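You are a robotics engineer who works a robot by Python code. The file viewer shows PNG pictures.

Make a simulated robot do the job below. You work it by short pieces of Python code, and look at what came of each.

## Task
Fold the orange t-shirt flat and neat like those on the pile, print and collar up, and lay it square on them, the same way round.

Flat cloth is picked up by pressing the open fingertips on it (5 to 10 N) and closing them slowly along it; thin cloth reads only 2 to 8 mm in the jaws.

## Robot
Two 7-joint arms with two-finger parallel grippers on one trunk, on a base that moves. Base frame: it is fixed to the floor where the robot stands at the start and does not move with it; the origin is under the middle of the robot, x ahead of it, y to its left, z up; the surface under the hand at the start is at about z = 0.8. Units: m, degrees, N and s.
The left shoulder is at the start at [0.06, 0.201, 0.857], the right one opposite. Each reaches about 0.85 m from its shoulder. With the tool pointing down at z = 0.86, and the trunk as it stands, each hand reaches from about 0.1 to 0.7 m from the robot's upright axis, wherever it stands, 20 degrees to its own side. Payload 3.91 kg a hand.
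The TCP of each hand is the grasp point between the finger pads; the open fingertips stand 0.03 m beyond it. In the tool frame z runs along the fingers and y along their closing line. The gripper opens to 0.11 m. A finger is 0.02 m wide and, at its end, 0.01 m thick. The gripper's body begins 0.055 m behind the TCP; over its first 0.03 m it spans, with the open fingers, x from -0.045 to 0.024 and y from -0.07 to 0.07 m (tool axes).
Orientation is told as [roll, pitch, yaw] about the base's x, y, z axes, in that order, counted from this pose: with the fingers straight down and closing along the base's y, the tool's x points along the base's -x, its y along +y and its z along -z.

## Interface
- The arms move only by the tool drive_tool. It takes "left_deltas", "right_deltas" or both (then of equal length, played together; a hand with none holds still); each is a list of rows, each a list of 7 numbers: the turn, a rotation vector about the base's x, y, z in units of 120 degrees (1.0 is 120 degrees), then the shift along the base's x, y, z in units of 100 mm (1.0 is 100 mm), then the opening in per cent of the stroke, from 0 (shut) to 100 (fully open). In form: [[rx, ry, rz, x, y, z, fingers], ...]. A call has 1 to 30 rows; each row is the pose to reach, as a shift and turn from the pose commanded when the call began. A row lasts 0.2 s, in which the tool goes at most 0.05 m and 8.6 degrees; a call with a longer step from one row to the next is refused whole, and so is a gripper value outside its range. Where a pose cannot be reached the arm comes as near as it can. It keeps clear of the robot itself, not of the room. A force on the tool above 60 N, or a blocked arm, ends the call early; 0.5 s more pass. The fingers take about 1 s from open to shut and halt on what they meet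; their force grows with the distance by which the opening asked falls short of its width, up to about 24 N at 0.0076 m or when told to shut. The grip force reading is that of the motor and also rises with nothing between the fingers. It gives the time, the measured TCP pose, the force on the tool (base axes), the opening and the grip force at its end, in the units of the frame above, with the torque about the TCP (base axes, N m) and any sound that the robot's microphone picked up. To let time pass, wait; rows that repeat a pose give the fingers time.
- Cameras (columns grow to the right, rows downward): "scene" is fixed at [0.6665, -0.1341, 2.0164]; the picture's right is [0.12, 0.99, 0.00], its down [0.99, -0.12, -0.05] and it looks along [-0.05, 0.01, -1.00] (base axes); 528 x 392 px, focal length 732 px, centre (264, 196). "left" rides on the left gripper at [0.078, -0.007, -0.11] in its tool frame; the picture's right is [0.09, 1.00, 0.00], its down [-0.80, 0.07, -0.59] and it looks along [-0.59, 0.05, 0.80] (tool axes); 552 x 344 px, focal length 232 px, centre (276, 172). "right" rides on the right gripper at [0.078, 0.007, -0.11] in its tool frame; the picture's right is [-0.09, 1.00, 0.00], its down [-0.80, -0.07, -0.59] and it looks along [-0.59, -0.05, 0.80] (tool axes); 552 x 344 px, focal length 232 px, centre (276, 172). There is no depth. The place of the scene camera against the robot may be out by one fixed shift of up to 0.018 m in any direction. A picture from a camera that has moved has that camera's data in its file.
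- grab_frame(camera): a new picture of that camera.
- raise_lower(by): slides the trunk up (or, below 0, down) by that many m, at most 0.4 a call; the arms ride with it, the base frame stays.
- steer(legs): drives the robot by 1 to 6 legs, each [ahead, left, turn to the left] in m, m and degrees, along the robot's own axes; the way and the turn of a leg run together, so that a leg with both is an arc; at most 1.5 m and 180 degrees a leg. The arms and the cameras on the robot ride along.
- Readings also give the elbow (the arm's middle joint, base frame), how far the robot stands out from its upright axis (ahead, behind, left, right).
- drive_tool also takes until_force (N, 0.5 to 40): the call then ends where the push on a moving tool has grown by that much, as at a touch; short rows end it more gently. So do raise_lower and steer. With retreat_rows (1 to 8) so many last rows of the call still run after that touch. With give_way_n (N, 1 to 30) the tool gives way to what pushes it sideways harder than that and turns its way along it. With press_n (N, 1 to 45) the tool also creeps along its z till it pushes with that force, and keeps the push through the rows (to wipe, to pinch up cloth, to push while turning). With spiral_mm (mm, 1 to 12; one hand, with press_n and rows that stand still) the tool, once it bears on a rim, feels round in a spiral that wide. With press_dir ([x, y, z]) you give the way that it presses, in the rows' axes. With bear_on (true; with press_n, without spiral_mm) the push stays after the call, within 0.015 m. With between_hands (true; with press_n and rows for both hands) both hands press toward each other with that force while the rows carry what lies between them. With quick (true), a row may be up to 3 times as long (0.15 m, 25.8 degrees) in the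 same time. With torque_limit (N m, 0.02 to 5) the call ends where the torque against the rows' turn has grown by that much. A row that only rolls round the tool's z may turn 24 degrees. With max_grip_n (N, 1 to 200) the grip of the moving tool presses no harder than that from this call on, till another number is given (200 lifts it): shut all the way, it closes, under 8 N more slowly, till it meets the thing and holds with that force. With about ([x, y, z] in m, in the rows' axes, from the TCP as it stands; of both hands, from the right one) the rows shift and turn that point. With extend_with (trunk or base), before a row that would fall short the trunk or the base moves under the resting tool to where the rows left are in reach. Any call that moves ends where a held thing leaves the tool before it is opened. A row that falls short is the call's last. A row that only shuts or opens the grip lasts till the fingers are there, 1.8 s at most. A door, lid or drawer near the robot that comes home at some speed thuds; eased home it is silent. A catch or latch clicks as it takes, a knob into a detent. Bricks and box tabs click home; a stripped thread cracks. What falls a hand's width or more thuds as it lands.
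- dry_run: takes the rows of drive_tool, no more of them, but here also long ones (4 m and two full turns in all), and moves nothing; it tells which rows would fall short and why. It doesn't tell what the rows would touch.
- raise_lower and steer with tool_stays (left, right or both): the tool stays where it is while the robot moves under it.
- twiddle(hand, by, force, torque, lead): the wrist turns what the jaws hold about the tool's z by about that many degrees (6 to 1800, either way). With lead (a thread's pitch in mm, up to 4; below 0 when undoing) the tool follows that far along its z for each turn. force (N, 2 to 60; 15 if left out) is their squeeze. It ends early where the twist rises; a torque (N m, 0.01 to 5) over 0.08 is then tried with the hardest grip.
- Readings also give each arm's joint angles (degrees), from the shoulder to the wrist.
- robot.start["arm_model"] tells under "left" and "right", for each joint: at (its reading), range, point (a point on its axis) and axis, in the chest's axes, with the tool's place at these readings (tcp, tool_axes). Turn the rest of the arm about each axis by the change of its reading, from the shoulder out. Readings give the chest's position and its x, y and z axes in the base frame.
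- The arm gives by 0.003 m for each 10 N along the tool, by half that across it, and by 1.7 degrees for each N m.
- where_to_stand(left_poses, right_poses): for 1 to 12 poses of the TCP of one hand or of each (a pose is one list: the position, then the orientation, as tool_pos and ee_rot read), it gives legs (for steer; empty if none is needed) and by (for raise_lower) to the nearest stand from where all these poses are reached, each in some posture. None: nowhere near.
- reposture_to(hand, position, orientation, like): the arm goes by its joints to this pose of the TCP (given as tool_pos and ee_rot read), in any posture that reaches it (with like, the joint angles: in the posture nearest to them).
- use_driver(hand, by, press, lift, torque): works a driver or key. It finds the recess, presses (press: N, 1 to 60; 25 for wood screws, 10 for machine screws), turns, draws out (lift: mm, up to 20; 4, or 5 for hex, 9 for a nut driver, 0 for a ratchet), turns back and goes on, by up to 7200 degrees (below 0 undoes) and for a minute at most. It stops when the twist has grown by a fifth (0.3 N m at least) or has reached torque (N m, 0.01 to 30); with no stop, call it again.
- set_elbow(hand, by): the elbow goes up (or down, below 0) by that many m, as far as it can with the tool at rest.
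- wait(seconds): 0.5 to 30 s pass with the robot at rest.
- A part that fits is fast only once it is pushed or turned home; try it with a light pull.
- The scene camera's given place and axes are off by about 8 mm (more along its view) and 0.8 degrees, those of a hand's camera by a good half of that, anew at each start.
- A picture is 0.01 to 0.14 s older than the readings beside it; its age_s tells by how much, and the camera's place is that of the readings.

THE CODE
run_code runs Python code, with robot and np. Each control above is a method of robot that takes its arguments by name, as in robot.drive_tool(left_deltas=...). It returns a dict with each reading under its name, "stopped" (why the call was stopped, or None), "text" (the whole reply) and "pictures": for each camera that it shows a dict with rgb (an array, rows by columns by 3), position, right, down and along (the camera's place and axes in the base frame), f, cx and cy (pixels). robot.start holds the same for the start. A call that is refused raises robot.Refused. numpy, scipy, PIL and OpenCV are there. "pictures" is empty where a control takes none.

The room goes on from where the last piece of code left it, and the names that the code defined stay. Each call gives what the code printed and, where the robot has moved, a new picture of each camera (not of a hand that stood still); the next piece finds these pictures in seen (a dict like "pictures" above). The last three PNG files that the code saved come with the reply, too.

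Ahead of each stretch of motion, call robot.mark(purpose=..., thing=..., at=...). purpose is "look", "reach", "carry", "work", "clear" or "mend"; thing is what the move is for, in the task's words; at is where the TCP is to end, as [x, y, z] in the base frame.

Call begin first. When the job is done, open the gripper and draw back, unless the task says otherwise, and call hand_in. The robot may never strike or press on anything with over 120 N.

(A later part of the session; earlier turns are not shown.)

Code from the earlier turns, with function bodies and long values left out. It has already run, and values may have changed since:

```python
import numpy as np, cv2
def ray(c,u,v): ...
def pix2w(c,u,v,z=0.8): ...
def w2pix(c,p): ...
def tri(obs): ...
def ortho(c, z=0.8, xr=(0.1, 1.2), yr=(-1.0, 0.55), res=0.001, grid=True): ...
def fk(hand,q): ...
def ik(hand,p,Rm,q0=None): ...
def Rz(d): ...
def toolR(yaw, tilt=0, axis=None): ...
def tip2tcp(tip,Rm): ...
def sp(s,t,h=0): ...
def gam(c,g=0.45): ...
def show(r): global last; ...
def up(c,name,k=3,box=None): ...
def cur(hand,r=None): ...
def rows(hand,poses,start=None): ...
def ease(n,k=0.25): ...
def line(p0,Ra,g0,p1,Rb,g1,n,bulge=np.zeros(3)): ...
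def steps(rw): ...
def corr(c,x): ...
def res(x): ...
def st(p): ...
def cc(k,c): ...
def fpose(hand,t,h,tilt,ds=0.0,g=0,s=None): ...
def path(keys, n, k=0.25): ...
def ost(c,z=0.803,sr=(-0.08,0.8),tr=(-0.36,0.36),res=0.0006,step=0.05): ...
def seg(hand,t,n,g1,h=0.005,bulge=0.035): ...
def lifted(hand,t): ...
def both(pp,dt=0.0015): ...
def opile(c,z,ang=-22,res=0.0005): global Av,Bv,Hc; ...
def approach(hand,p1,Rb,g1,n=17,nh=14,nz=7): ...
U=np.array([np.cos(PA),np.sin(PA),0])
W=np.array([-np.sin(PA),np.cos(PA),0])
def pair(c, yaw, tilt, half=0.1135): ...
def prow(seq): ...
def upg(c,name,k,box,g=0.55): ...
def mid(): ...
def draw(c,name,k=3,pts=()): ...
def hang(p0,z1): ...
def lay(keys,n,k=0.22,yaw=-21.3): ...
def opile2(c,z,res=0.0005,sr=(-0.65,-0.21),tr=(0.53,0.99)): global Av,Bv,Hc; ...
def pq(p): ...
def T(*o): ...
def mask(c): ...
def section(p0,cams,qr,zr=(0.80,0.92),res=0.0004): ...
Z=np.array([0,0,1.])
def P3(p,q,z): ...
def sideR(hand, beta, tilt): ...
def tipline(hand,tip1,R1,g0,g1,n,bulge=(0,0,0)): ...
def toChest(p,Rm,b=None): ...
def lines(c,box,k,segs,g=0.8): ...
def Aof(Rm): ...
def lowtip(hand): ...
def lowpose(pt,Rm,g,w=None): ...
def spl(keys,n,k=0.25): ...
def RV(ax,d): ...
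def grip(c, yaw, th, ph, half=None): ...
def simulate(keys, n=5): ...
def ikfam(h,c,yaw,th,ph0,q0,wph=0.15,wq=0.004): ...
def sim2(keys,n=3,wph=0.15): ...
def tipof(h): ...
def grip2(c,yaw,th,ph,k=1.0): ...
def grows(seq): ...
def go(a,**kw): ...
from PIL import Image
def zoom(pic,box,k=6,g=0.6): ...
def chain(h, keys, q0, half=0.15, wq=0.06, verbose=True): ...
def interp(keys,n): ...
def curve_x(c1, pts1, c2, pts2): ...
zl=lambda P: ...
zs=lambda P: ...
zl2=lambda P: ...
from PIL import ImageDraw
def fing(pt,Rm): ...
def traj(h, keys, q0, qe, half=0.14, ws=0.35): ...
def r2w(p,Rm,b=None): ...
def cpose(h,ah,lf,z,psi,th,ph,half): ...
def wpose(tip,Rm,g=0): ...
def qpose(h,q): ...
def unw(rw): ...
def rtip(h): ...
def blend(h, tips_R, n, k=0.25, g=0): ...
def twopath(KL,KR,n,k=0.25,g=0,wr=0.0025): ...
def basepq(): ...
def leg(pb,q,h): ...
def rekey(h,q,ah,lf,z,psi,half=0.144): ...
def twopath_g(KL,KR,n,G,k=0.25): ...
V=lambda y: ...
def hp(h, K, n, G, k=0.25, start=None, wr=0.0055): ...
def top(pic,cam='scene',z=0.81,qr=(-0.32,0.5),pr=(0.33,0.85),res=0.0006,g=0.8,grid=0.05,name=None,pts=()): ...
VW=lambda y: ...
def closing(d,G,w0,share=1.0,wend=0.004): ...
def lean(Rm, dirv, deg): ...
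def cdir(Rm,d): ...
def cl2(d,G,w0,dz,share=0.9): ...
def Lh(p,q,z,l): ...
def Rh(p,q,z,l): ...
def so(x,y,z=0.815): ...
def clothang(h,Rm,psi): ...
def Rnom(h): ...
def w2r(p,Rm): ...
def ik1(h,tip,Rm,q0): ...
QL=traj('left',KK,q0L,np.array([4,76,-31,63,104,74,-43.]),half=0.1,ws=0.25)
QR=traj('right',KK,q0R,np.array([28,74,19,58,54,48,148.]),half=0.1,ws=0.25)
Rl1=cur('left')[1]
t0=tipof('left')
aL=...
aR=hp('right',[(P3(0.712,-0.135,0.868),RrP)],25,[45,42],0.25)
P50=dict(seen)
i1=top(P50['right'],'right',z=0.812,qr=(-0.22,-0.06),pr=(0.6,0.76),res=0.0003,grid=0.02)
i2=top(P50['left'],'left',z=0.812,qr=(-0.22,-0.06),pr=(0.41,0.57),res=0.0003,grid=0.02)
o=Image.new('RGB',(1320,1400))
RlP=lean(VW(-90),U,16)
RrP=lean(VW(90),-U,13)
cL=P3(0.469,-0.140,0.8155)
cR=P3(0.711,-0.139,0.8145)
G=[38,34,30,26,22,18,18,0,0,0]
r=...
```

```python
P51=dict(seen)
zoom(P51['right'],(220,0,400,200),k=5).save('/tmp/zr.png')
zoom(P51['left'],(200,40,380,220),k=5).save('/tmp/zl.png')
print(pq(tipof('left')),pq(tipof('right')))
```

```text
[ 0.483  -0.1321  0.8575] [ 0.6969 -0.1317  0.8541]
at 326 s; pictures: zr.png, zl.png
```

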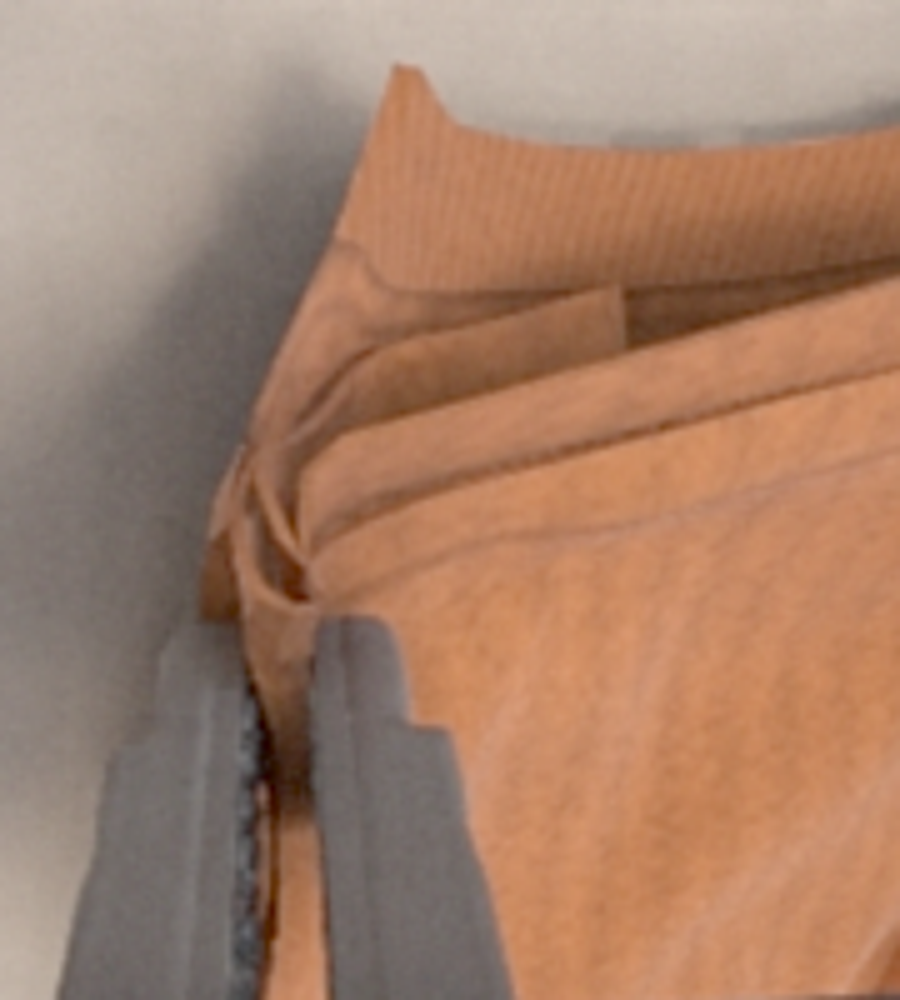

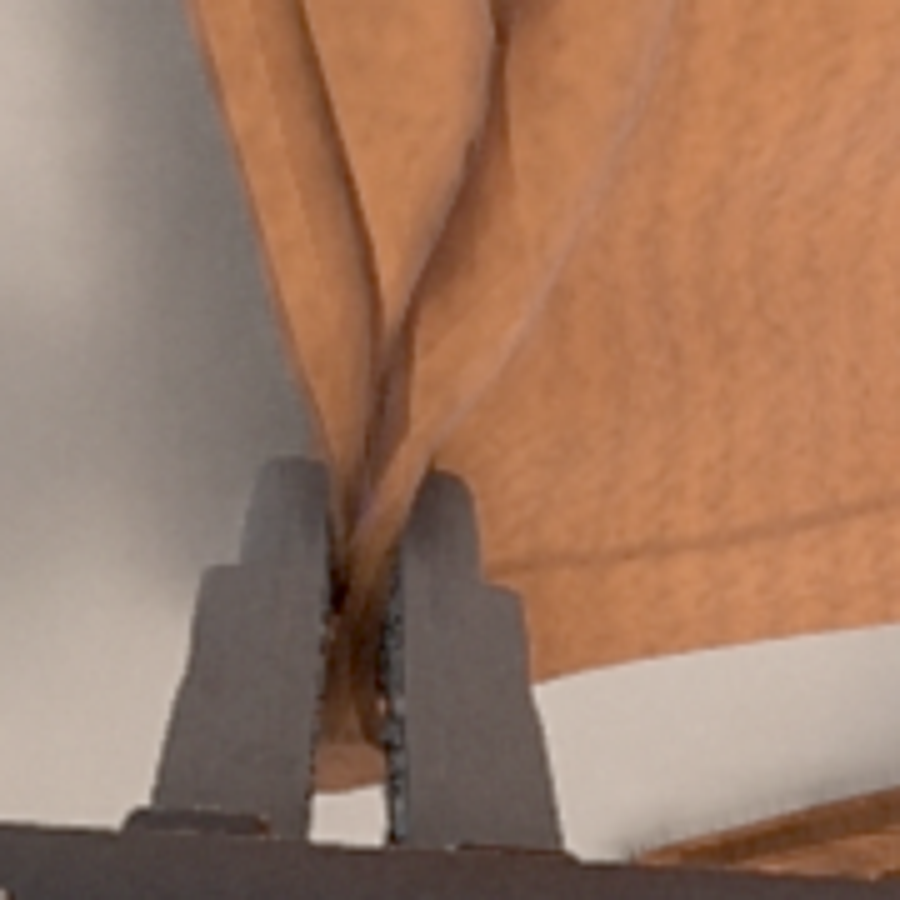

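```python
C=[(1,0.49,-0.16,0.95,28,0.106),(2,0.49,-0.12,1.03,21,0.105),(3,0.48,-0.08,1.11,13,0.1045),(4,0.45,-0.035,1.18,5,0.104),(6,0.41,0,1.215,0,0.104)]
a=twopath([rekey('left',QL[k[0]],*k[1:]) for k in C],[rekey('right',QR[k[0]],*k[1:]) for k in C],28)
# look ahead: the lay on the pile, in the robot's frame
KLay=[(0.40,0,1.13,0,75,18,0.104),(0.55,0,1.03,0,45,-2,0.104),(0.705,0,0.876,0,3,-22,0.104)]
b={}
for h in('left','right'):
    K=[rekey(h,(QL if h=='left' else QR)[k[0]],*k[1:]) for k in C]+[cpose(h,*k) for k in KLay]
    b[h+'_deltas']=unw(rows(h,[wpose(*k) for k in K]))
print(robot.dry_run(**b)['text'])
robot.mark(purpose='carry',thing='orange t-shirt, folded, to the pile',at=[float(x) for x in P3(0.867,-0.565,0.885)])
r=go(a)
```

```text
left hand would fall short: row 8 (row 8: joint 4 at its end (1 is at the shoulder); short by 0.029 m and 6.0 degrees; no clear posture reaches the last pose from here; it does with the base 0.1 m ahead and 0.0 to the left; it does with the tool turned by [21.0, 4.0, 21.0] degrees about the base axes; with extend_with the robot looks for a place from which the rows are in reach)
right hand would fall short: row 8 (row 8: joint 4 at its end (1 is at the shoulder); short by 0.032 m and 7.0 degrees; no clear posture reaches the last pose from here; it does with the base 0.1 m ahead and 0.0 to the left; it does with the tool turned by [7.0, -8.0, -28.0] degrees about the base axes; with extend_with the robot looks for a place from which the rows are in reach)
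((np.float64(0.0305), np.float64(5.85)), (np.float64(0.0332), np.float64(6.67))) every row is in reach
stopped: None t 333.5
left [0.269, -0.0815, 1.2148] [-92.1, -79.1, 21.2] F [0.5, 0.1, -0.3] w 0.0074 g 22.3 q [57.6, 49.4, 70.5, 96.2, 25.3, 75.5, -89.4]
right [0.4186, -0.3005, 1.2135] [-112.9, 81.4, -146.1] F [0.0, 0.4, -0.5] w 0.0067 g 14.9 q [18.9, 35.2, 11.1, 89.1, 52.5, 104.8, 64.4]
base [-0.008, -0.422, 33.4] chest [-0.0067, -0.4217, 1.135]
at 334 s; pictures: scene, right, left
```

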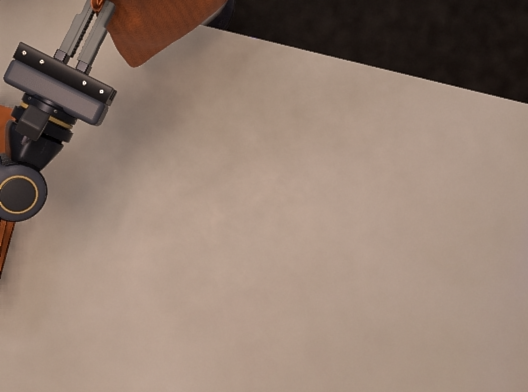

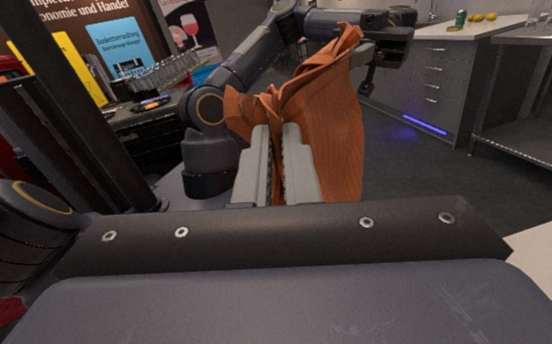

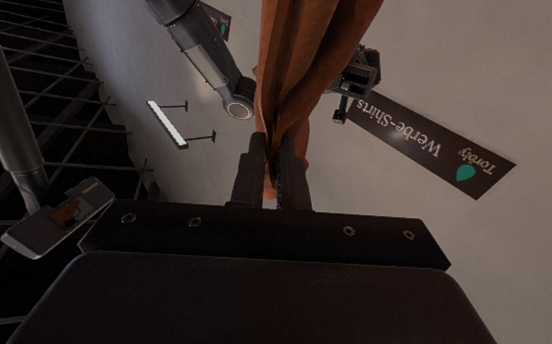

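```python
P52=dict(seen)
def cpose2(h,ah,lf,z,psi,th,ph,dev,half):
    sg=1 if h=='left' else -1
    Rm=Rz(psi)@RV(np.array([0,-1.,0]),th)@Rz(sg*dev)@RV(np.array([1.,0,0]),-sg*ph)@Rnom(h)
    return np.array([ah,lf,z])+Rz(psi)@np.array([0,sg*half,0]),Rm
print([np.round(clothang(h,rtip(h)[1],0)) for h in('left','right')],np.round(clothang('left',cpose2('left',0.6,0,1,0,20,-20,12,0.1)[1],0)),cpose2('left',0.6,0,1,0,3,-22,12,0.1)[1][:,2])
for pb,dev in((0.195,8),(0.195,14),(0.18,14),(0.18,20)):
    KLay=[(0.555-pb,0,1.2,0,78,24,0,0.104),(0.555-pb,0,1.125,0,72,24,0,0.104),(0.70-pb,0,1.02,0,40,0,0,0.104),(0.84-pb,0,0.92,0,8,-18,dev*0.8,0.104),(0.872-pb,0,0.872,0,0,-24,dev,0.104),(0.872-pb,0,0.872,0,0,-24,dev,0.16)]
    b={h+'_deltas':unw(rows(h,[wpose(*cpose2(h,*k)) for k in KLay])) for h in('left','right')}
    print(pb,dev,robot.dry_run(**b)['text'][:260])
zoom(P52['right'],(190,0,420,215),k=4).save('/tmp/zr.png')
```

```text
[array([79., -2., 14.]), array([81., -0., 23.])] [ 20.  12. -20.] [ 0.21211357 -0.90692266 -0.36400428]
0.195 8 every row is in reach
0.195 14 every row is in reach
0.18 14 every row is in reach
0.18 20 every row is in reach
at 334 s; pictures: scene, zr.png
```

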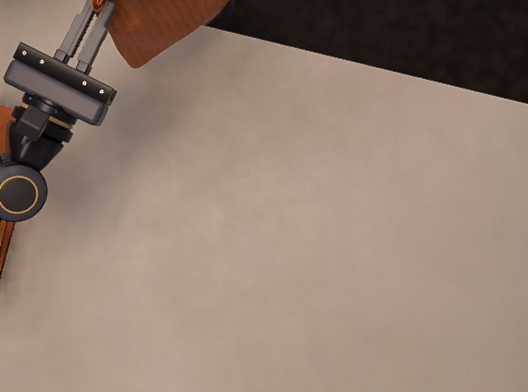

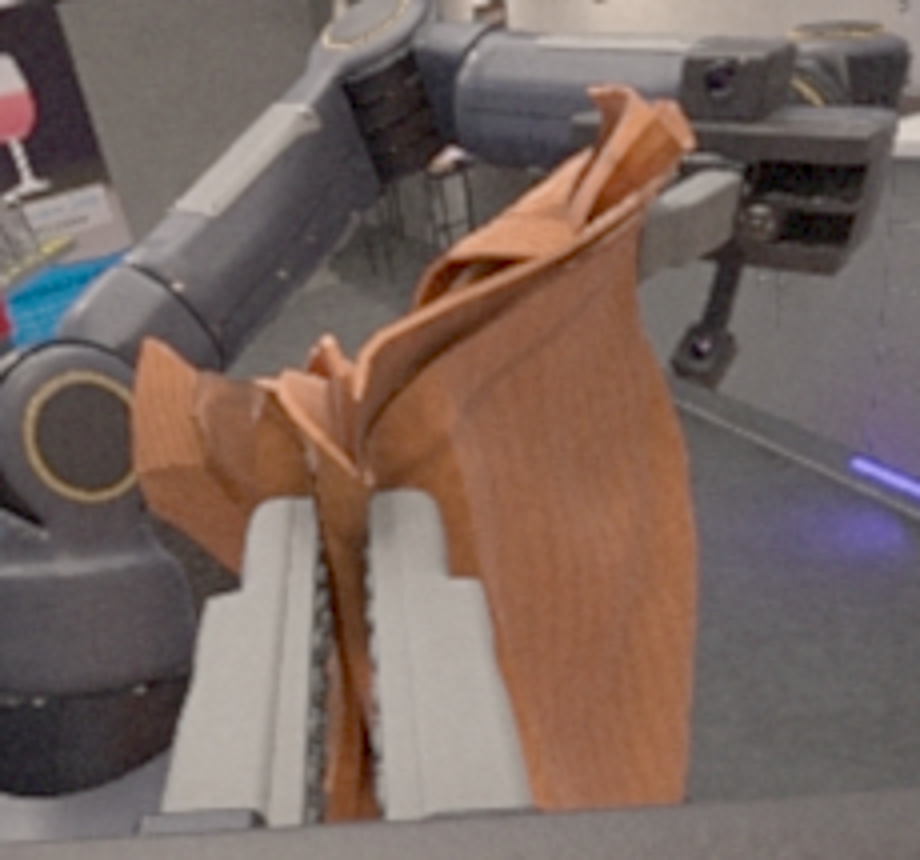

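```python
r=robot.steer(legs=[leg(0.188,-0.433,0.2)]);show(r);print(basepq(),pq(tipof('left')),pq(tipof('right')))
```

```text
stopped: None t 337.1
left [0.4549, -0.5039, 1.2143] [-92.0, -79.0, -33.6] F [0.2, -0.2, -0.4] w 0.0072 g 22.3 q [57.7, 49.4, 70.4, 96.3, 25.4, 75.3, -89.3]
right [0.3622, -0.7522, 1.2137] [-112.7, 81.4, 159.3] F [0.1, 0.3, -0.9] w 0.0065 g 15.1 q [18.9, 35.2, 11.1, 88.9, 52.5, 104.9, 64.5]
base [0.0171, -0.475, -21.8] chest [0.0182, -0.4734, 1.135]
(np.float64(0.18999822310653383), np.float64(-0.4356811738144762), -0.3000000000000007) [ 0.6006 -0.3312  1.2145] [ 0.6008 -0.5396  1.2154]
at 337 s; pictures: scene, right, left
```

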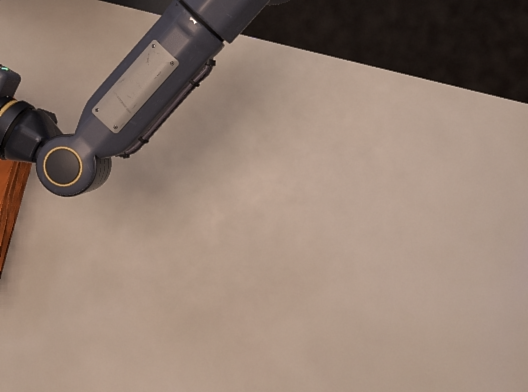

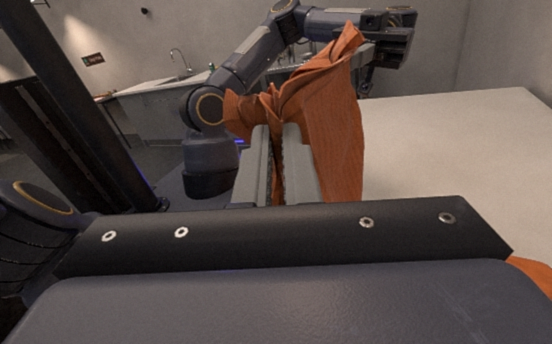

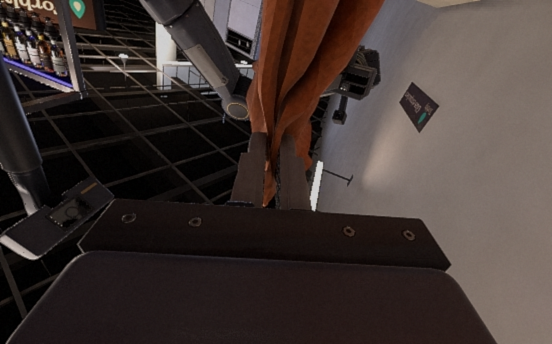

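```python
def ppose(h,p,q,z,psi,th,ph,dev,half):
    tip,Rm=cpose2(h,0,0,z,psi,th,ph,dev,half);A=Rz(-21.3)
    return P3(p,q,0)+A@tip,A@Rm
QC=-0.434
K=[(0.572,QC,1.175,0,78,22,0,0.104),(0.556,QC,1.105,0,72,24,0,0.104),(0.62,QC,1.062,0,60,14,0,0.104),(0.70,QC,0.995,0,42,0,0,0.104),(0.80,QC,0.94,0,18,-14,5,0.104)]
a={h+'_deltas':unw(rows(h,hp(h,[ppose(h,*k) for k in K],28,0,0.2,wr=0.002))) for h in('left','right')}
r=go(a)
```

```text
((np.float64(0.0217), np.float64(4.46)), (np.float64(0.0217), np.float64(4.44))) every row is in reach
stopped: None t 343.9
left [0.629, -0.5715, 0.9458] [-77.7, -17.9, -15.9] F [-0.7, 0.1, -0.1] w 0.007 g 20.6 q [36.5, 73.7, 35.3, 65.7, 27.4, 60.2, -49.6]
right [0.5323, -0.8186, 0.9458] [-77.7, 17.8, 153.3] F [-0.1, 0.6, -0.7] w 0.0065 g 15.0 q [15.4, 69.0, -5.6, 64.8, 66.2, 76.8, 114.9]
base [0.0171, -0.475, -21.7] chest [0.019, -0.474, 1.135]
at 344 s; pictures: scene, right, left
```

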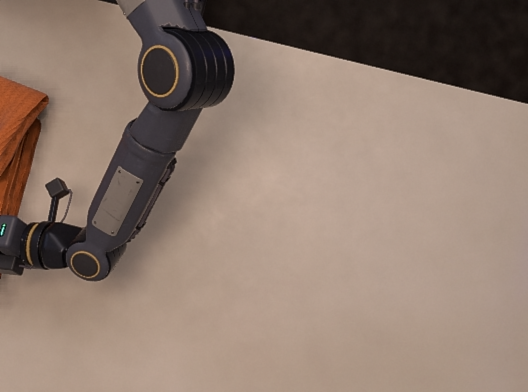

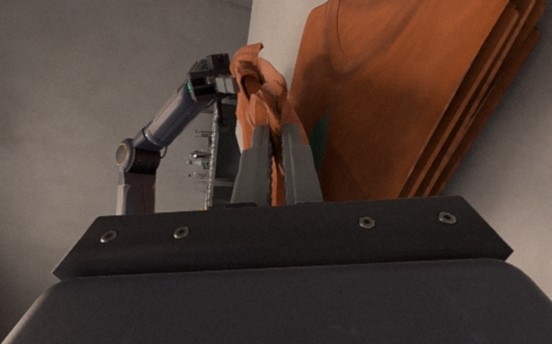

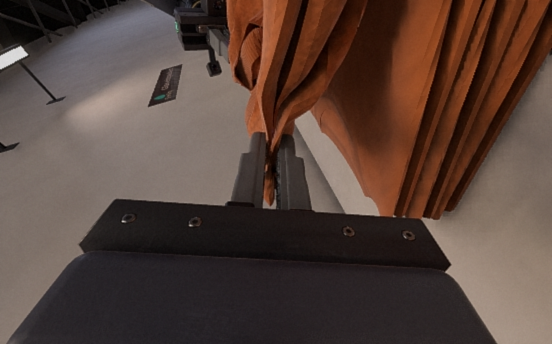

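```python
P53=dict(seen)
zoom(P53['right'],(190,20,350,170),k=7).save('/tmp/zr.png')
zoom(P53['left'],(190,0,380,180),k=6).save('/tmp/zl.png')
top(P53['scene'],z=0.86,qr=(-0.36,-0.16),pr=(0.48,0.95),res=0.0005,name='/tmp/t.png');
```

```text
at 344 s; pictures: zr.png, zl.png, t.png
```

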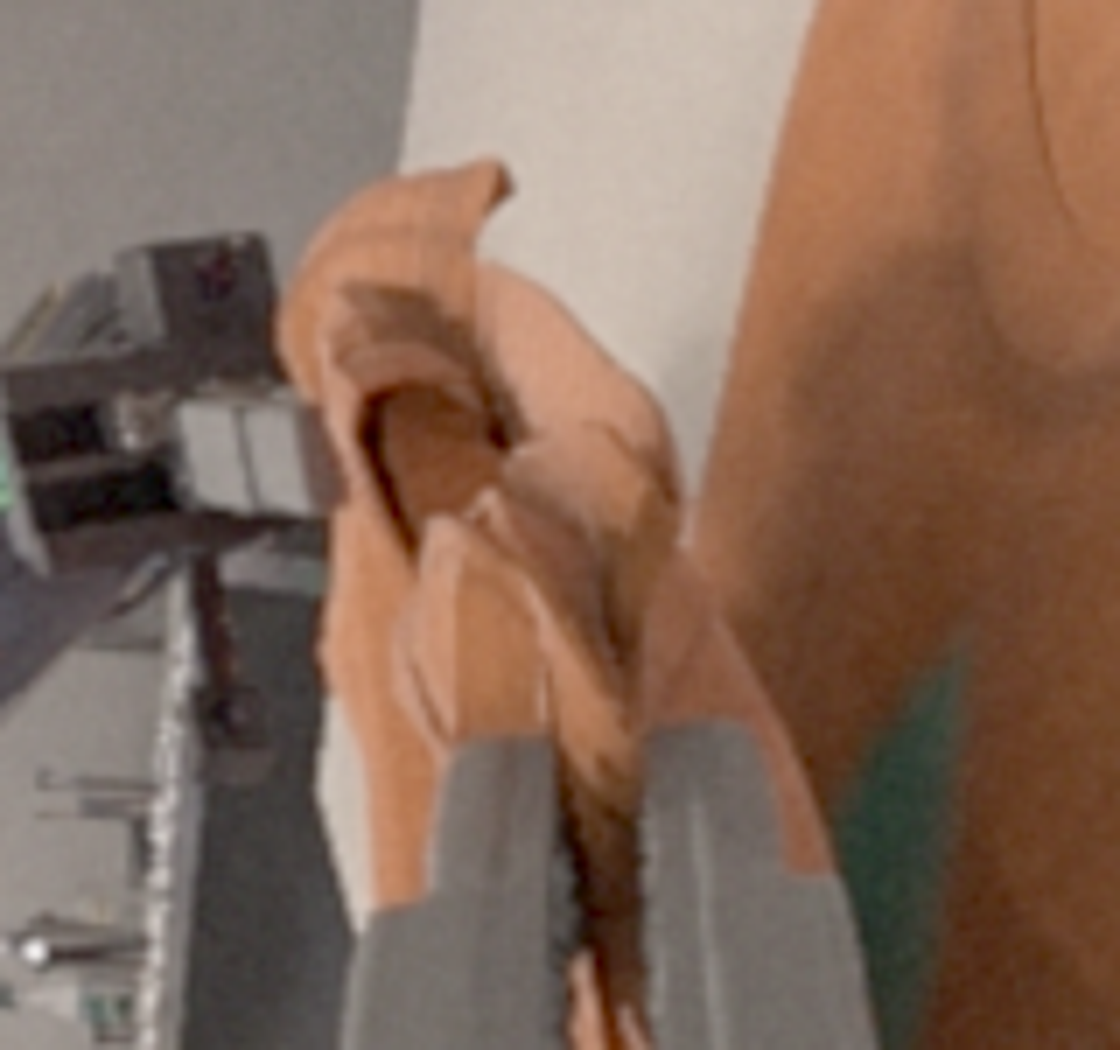

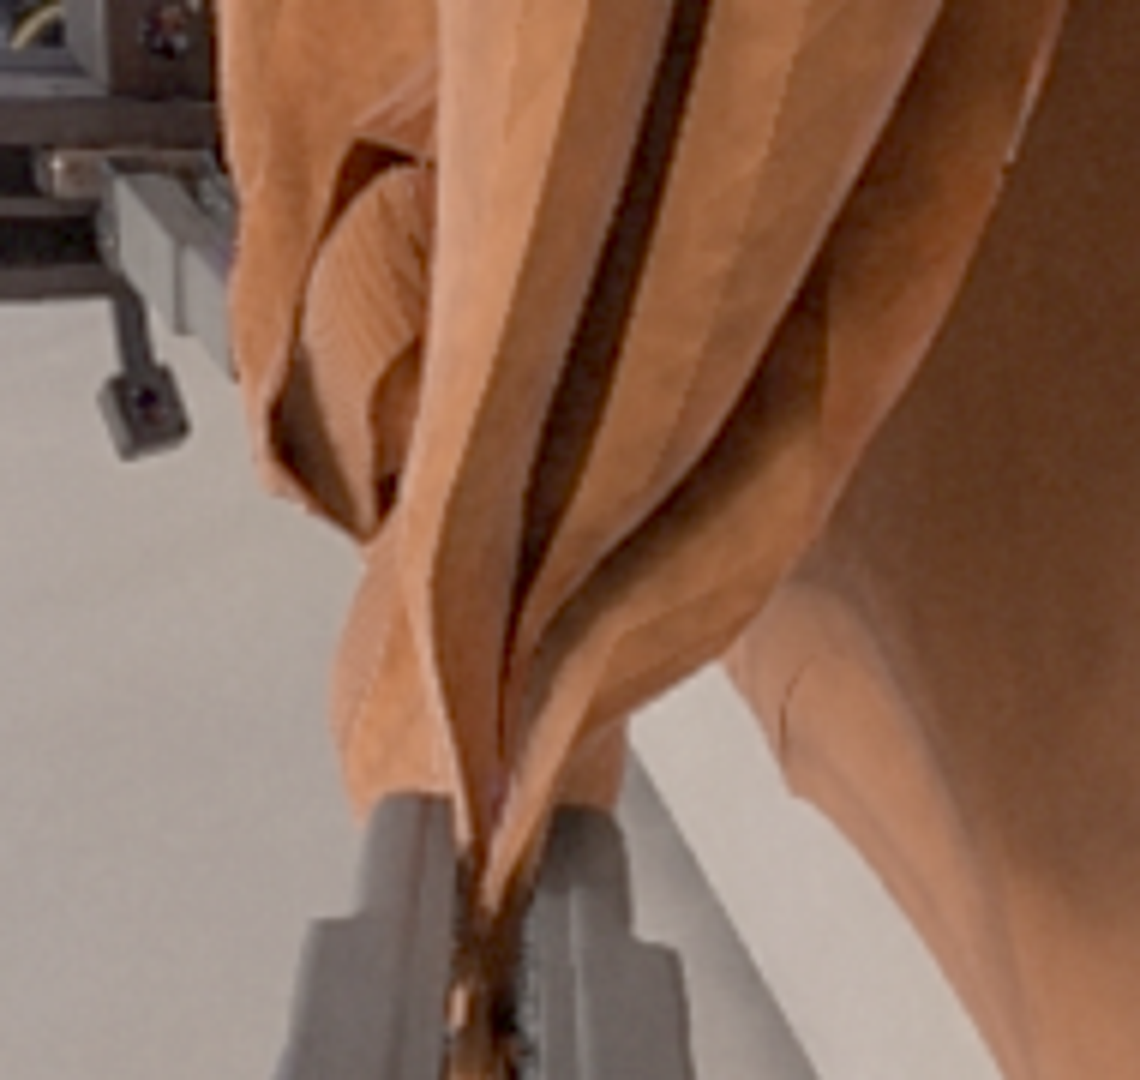

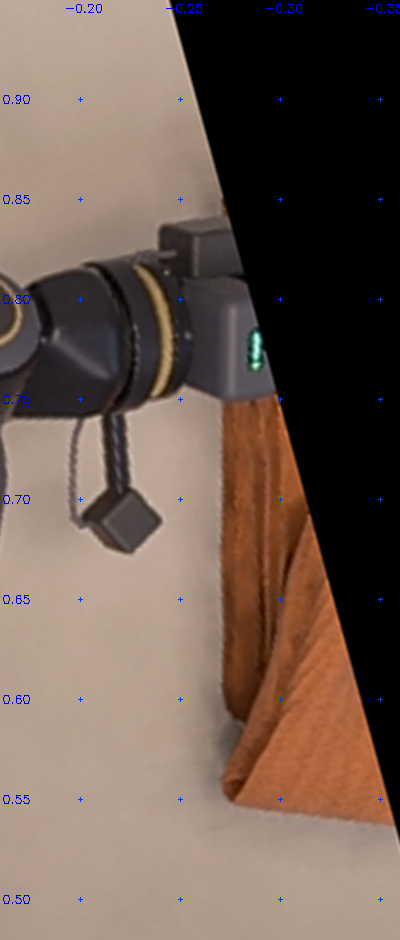

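```python
K=[(0.835,-0.435,0.95,2,-30,-10,8,0.1065)]
a={h+'_deltas':unw(rows(h,hp(h,[ppose(h,*k) for k in K],10,0,0.25,wr=0.002))) for h in('left','right')}
r=go(a)
```

```text
((np.float64(0.0045), np.float64(6.05)), (np.float64(0.0058), np.float64(6.0))) right hand would fall short: row 10 (row 10: joint 7 at its end (1 is at the shoulder); short by 0.003 m and 3.0 degrees; another posture of the arm reaches the last pose; with extend_with the robot looks for a place from which the rows are in reach)
at 347 s; pictures: scene
```

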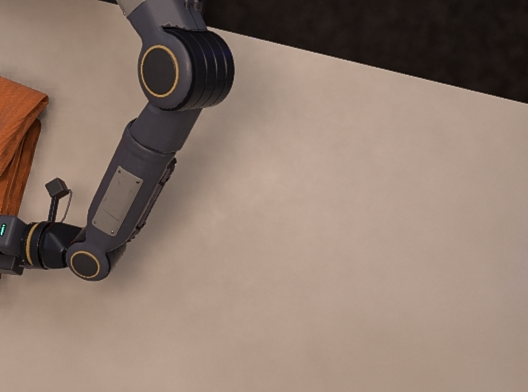

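```python
K=[(0.835,-0.435,0.95,2,-24,-10,8,0.1065)]
a={h+'_deltas':unw(rows(h,hp(h,[ppose(h,*k) for k in K],9,0,0.25,wr=0.002))) for h in('left','right')}
r=go(a)
```

```text
((np.float64(0.0049), np.float64(5.89)), (np.float64(0.0063), np.float64(5.83))) every row is in reach
stopped: None t 353.0
left [0.6606, -0.5824, 0.9566] [-76.3, 23.9, -10.5] F [-0.5, -0.3, -0.1] w 0.007 g 20.8 q [27.4, 75.8, 25.7, 50.5, 32.9, 72.3, -4.1]
right [0.5714, -0.839, 0.956] [-76.5, -23.6, 152.2] F [0.3, 1.0, -0.5] w 0.0065 g 14.2 q [13.3, 79.7, -9.8, 37.5, 63.8, 90.4, 171.3]
base [0.0171, -0.475, -21.7] chest [0.0192, -0.4742, 1.135]
at 353 s; pictures: scene, right, left
```

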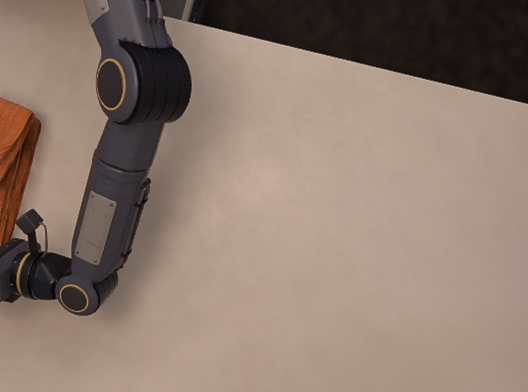

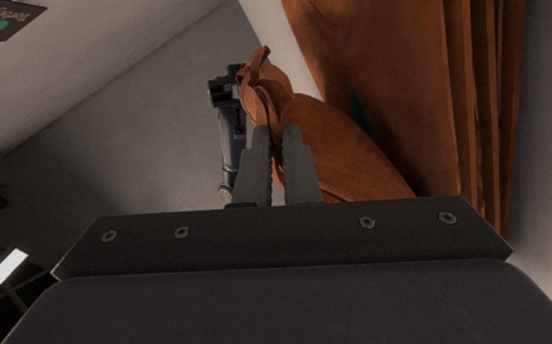

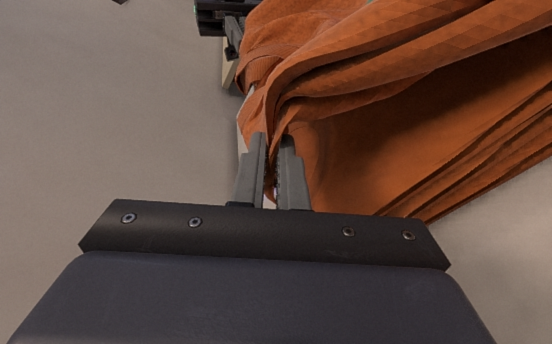

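```python
P54=dict(seen)
zoom(P54['right'],(200,25,360,175),k=7).save('/tmp/zr.png')
zoom(P54['left'],(190,0,380,180),k=6).save('/tmp/zl.png')
top(P54['scene'],z=0.86,qr=(-0.38,-0.16),pr=(0.52,0.8),res=0.0003,grid=0.02,name='/tmp/t.png');
```

```text
at 353 s; pictures: zr.png, zl.png, t.png
```

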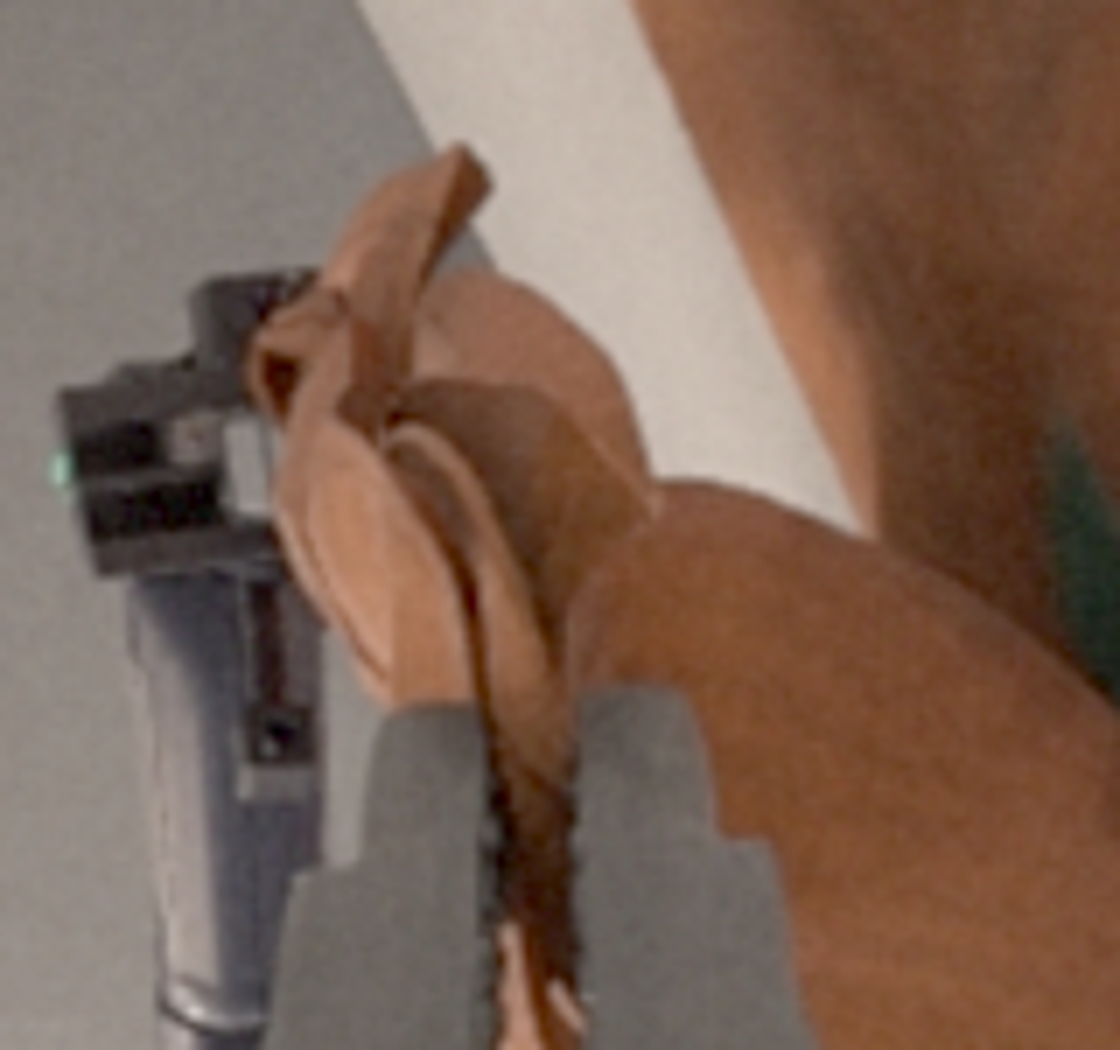

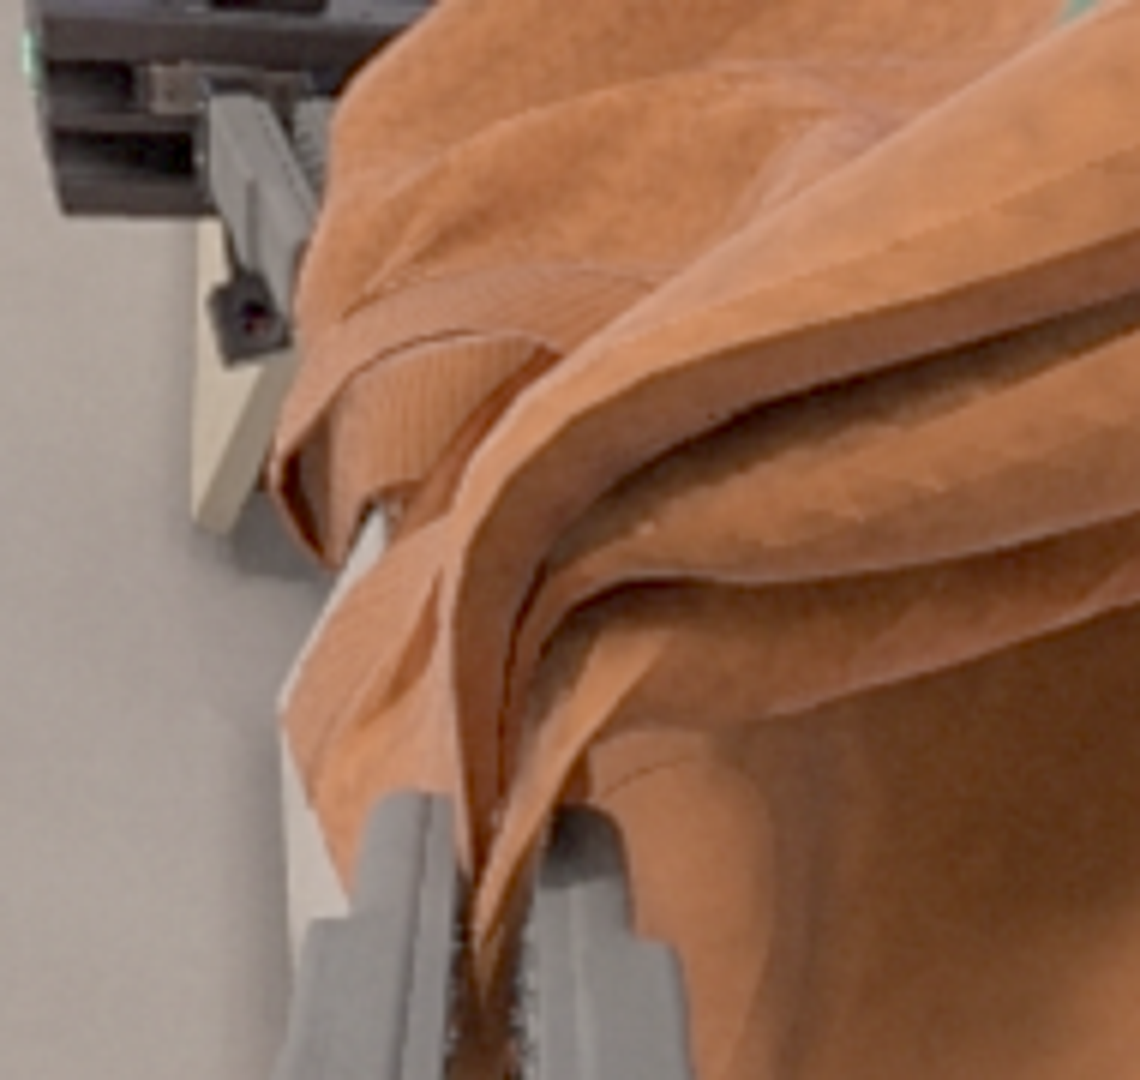

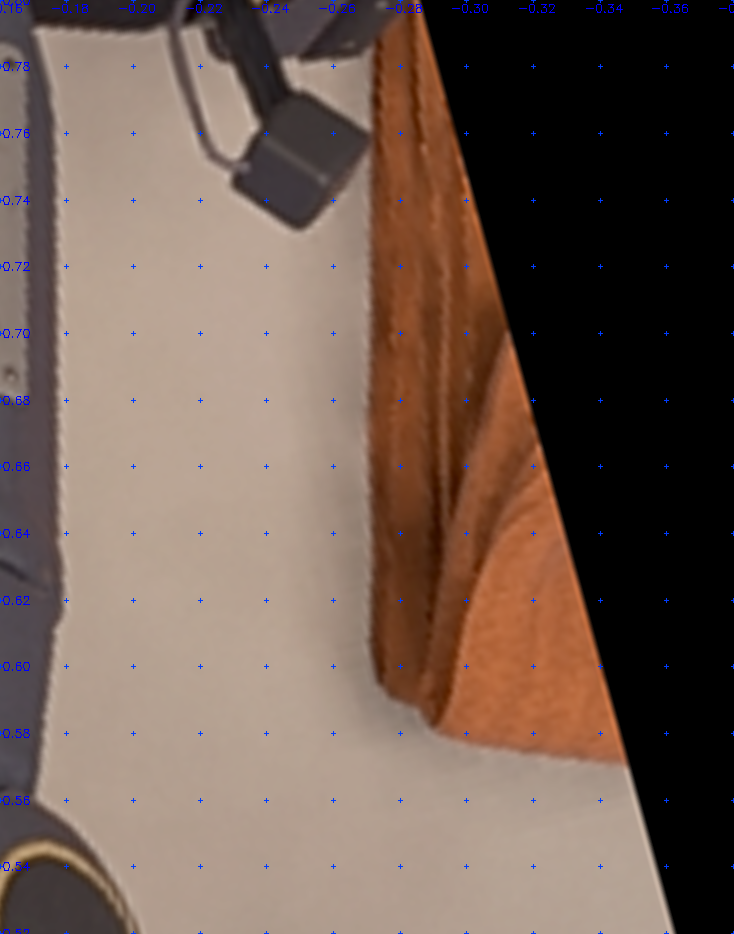

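```python
K=[(0.850,-0.435,0.918,1.5,-4,-18,10,0.1065),(0.862,-0.4345,0.880,1.2,5,-24,11,0.1065)]
a={h+'_deltas':unw(rows(h,hp(h,[ppose(h,*k) for k in K],12,0,0.3,wr=0.002))) for h in('left','right')}
r=go(a);print(pq(tipof('left')),pq(tipof('right')))
```

```text
((np.float64(0.0095), np.float64(4.5)), (np.float64(0.0094), np.float64(4.5))) every row is in reach
stopped: None t 357.7
left [0.6827, -0.5925, 0.8914] [-67.0, -4.8, -9.4] F [-0.4, -0.2, 0.7] w 0.007 g 20.7 q [27.1, 79.4, 26.2, 50.1, 26.4, 57.7, -30.7]
right [0.5913, -0.8431, 0.8919] [-66.9, 4.7, 148.6] F [0.1, 0.5, 0.1] w 0.0065 g 15.1 q [11.5, 80.2, -12.4, 43.7, 64.5, 73.1, 140.0]
base [0.0171, -0.475, -21.7] chest [0.0192, -0.4742, 1.1349]
[ 0.8591 -0.3279  0.8797] [ 0.8648 -0.5407  0.8802]
at 358 s; pictures: scene, right, left
```

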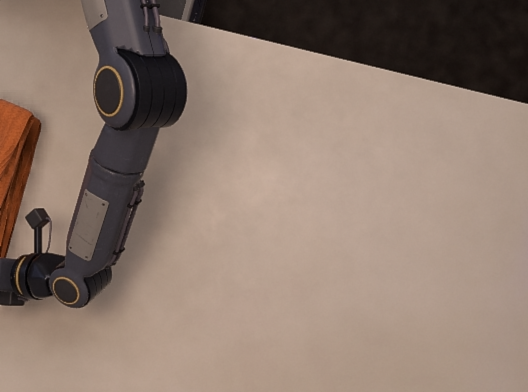

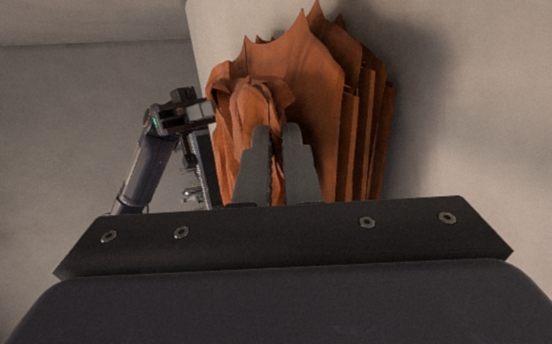

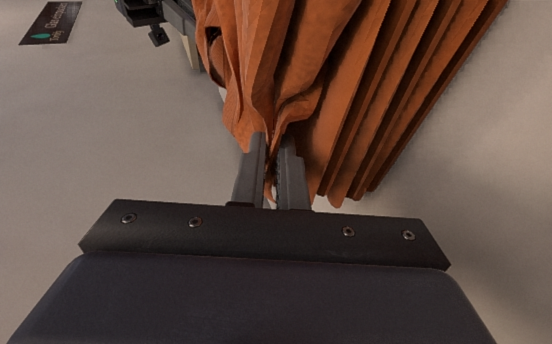

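```python
P55=dict(seen)
zoom(P55['right'],(195,0,400,190),k=6).save('/tmp/zr.png')
zoom(P55['left'],(180,0,400,215),k=5).save('/tmp/zl.png')
top(P55['scene'],z=0.86,qr=(-0.38,-0.16),pr=(0.52,0.85),res=0.0004,grid=0.02,name='/tmp/t.png');
```

```text
at 358 s; pictures: zr.png, zl.png, t.png
```

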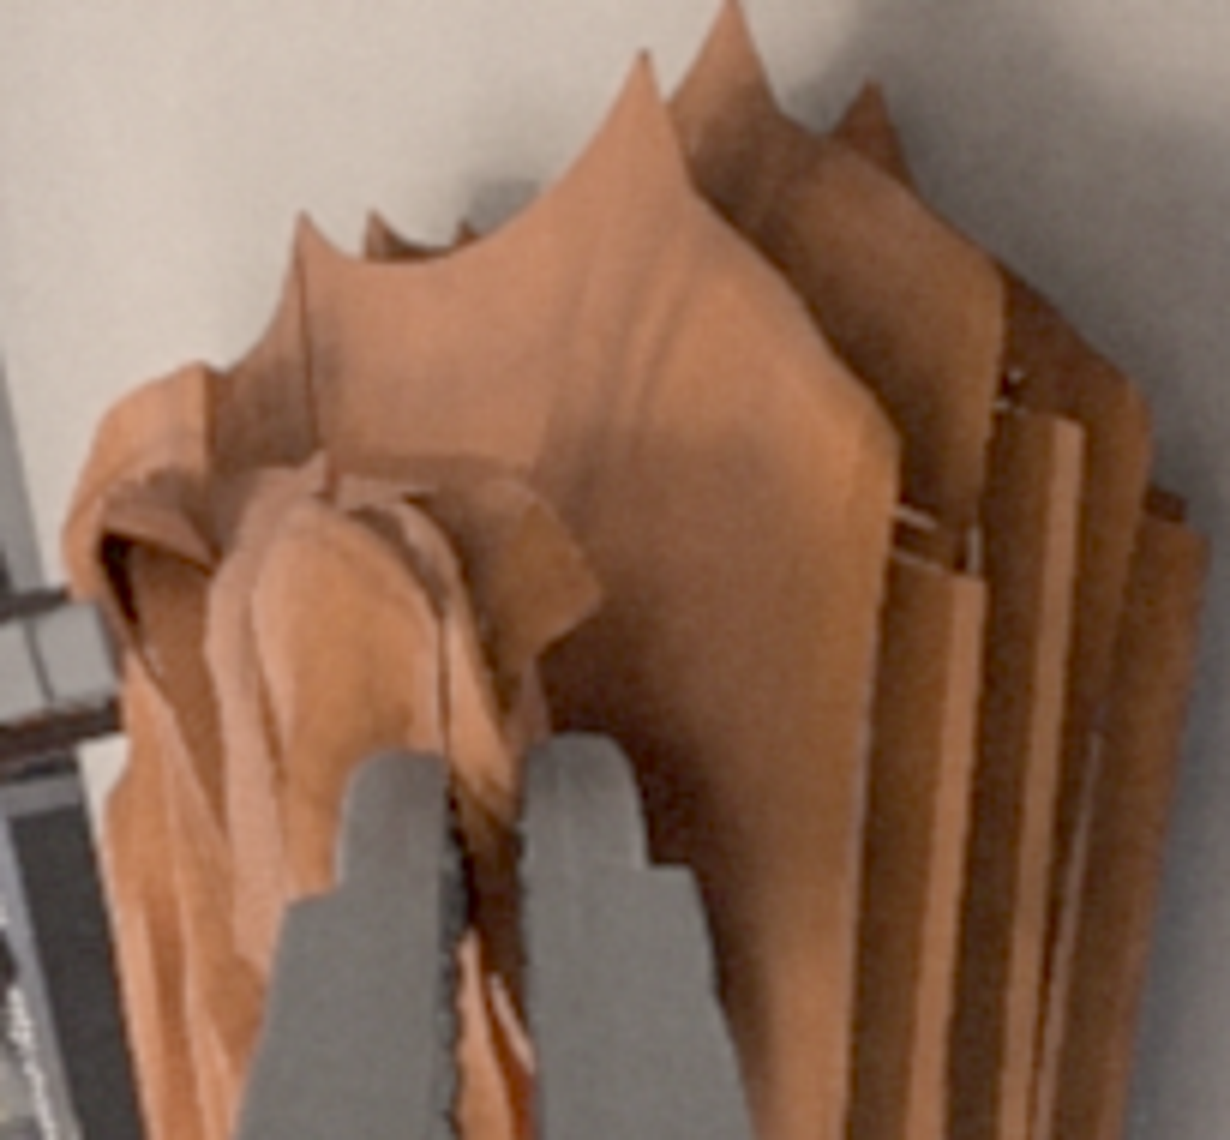

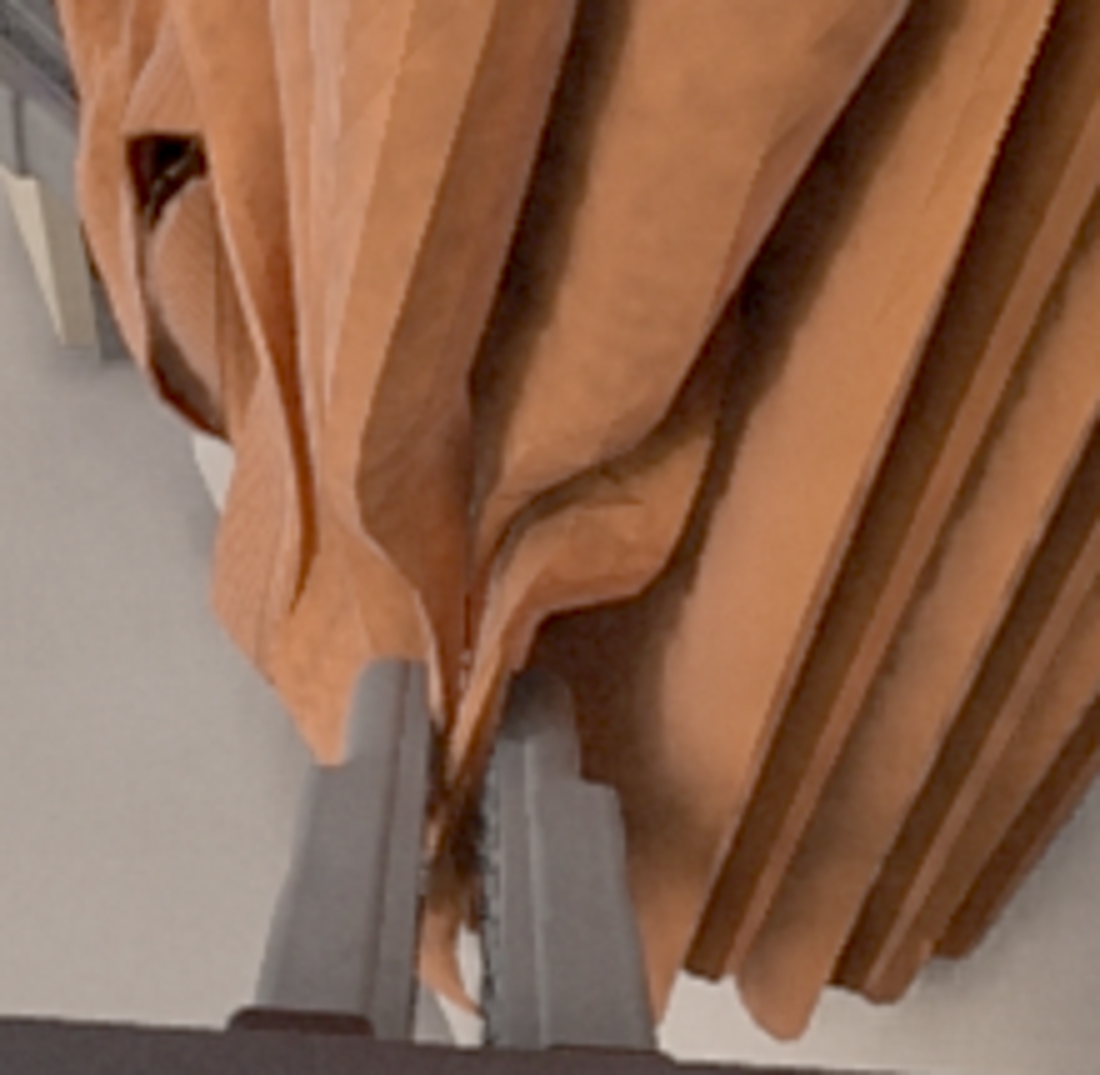

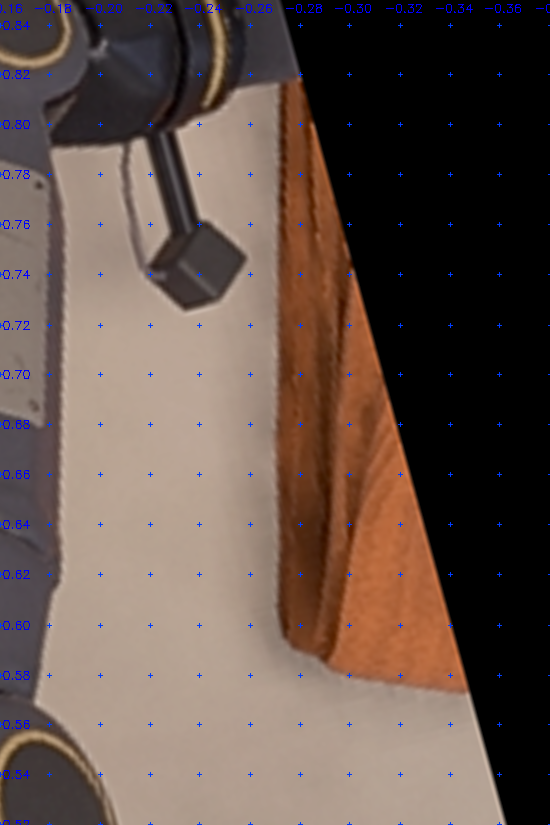

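```python
cr=cc('right',P55['right']);cl=cc('left',P55['left']);cr0=cc('right',P54['right']);cr1=cc('right',P53['right'])
print(pq(np.array(cr['position'])))
im=zoom(P55['right'],(195,0,400,190),k=6);d=ImageDraw.Draw(im)
for nm,p in {'myR':(0.926,-0.515,0.878),'myL':(0.923,-0.362,0.878),'pR':(0.93,-0.495,0.85),'pL':(0.93,-0.35,0.85),'pc':(0.915,-0.57,0.85)}.items():
    u,v,_=w2pix(cr,P3(*p));x,y=(u+0.5-195)*6,(v+0.5)*6;d.ellipse([x-6,y-6,x+6,y+6],outline='lime',width=2);d.text((x+8,y),nm,fill='blue')
im.save('/tmp/zr.png')
for nm,(x,y),z in(('pile R tip',(645,50),0.85),('pile L tip',(303,212),0.85),('pile corner',(895,440),0.848)):
    print(nm,pq(pix2w(cr,195+x/6-0.5,y/6-0.5,z)))
for z in(0.87,0.88,0.89): print(z,pq(pix2w(cr,195+200/6-0.5,365/6-0.5,z)),pq(pix2w(cr,195+322/6-0.5,452/6-0.5,z)))
print(tri([(cr0,200+462/7-0.5,25+145/7-0.5),(cr1,190+497/7-0.5,20+160/7-0.5)]))
```

```text
[ 0.913  -0.679   0.9356]
pile R tip [ 0.9413 -0.5223  0.85  ]
pile L tip [ 0.9407 -0.3891  0.85  ]
pile corner [ 0.9037 -0.5645  0.848 ]
0.87 [ 0.9168 -0.3726  0.87  ] [ 0.9024 -0.4519  0.87  ]
0.88 [ 0.9162 -0.4193  0.88  ] [ 0.904  -0.4865  0.88  ]
0.89 [ 0.9156 -0.466   0.89  ] [ 0.9056 -0.5211  0.89  ]
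(array([ 0.74740726, -0.44188944,  0.88644119]), [array([-1.8, -0.1]), array([1.4, 1.4])])
at 358 s; pictures: zr.png
```

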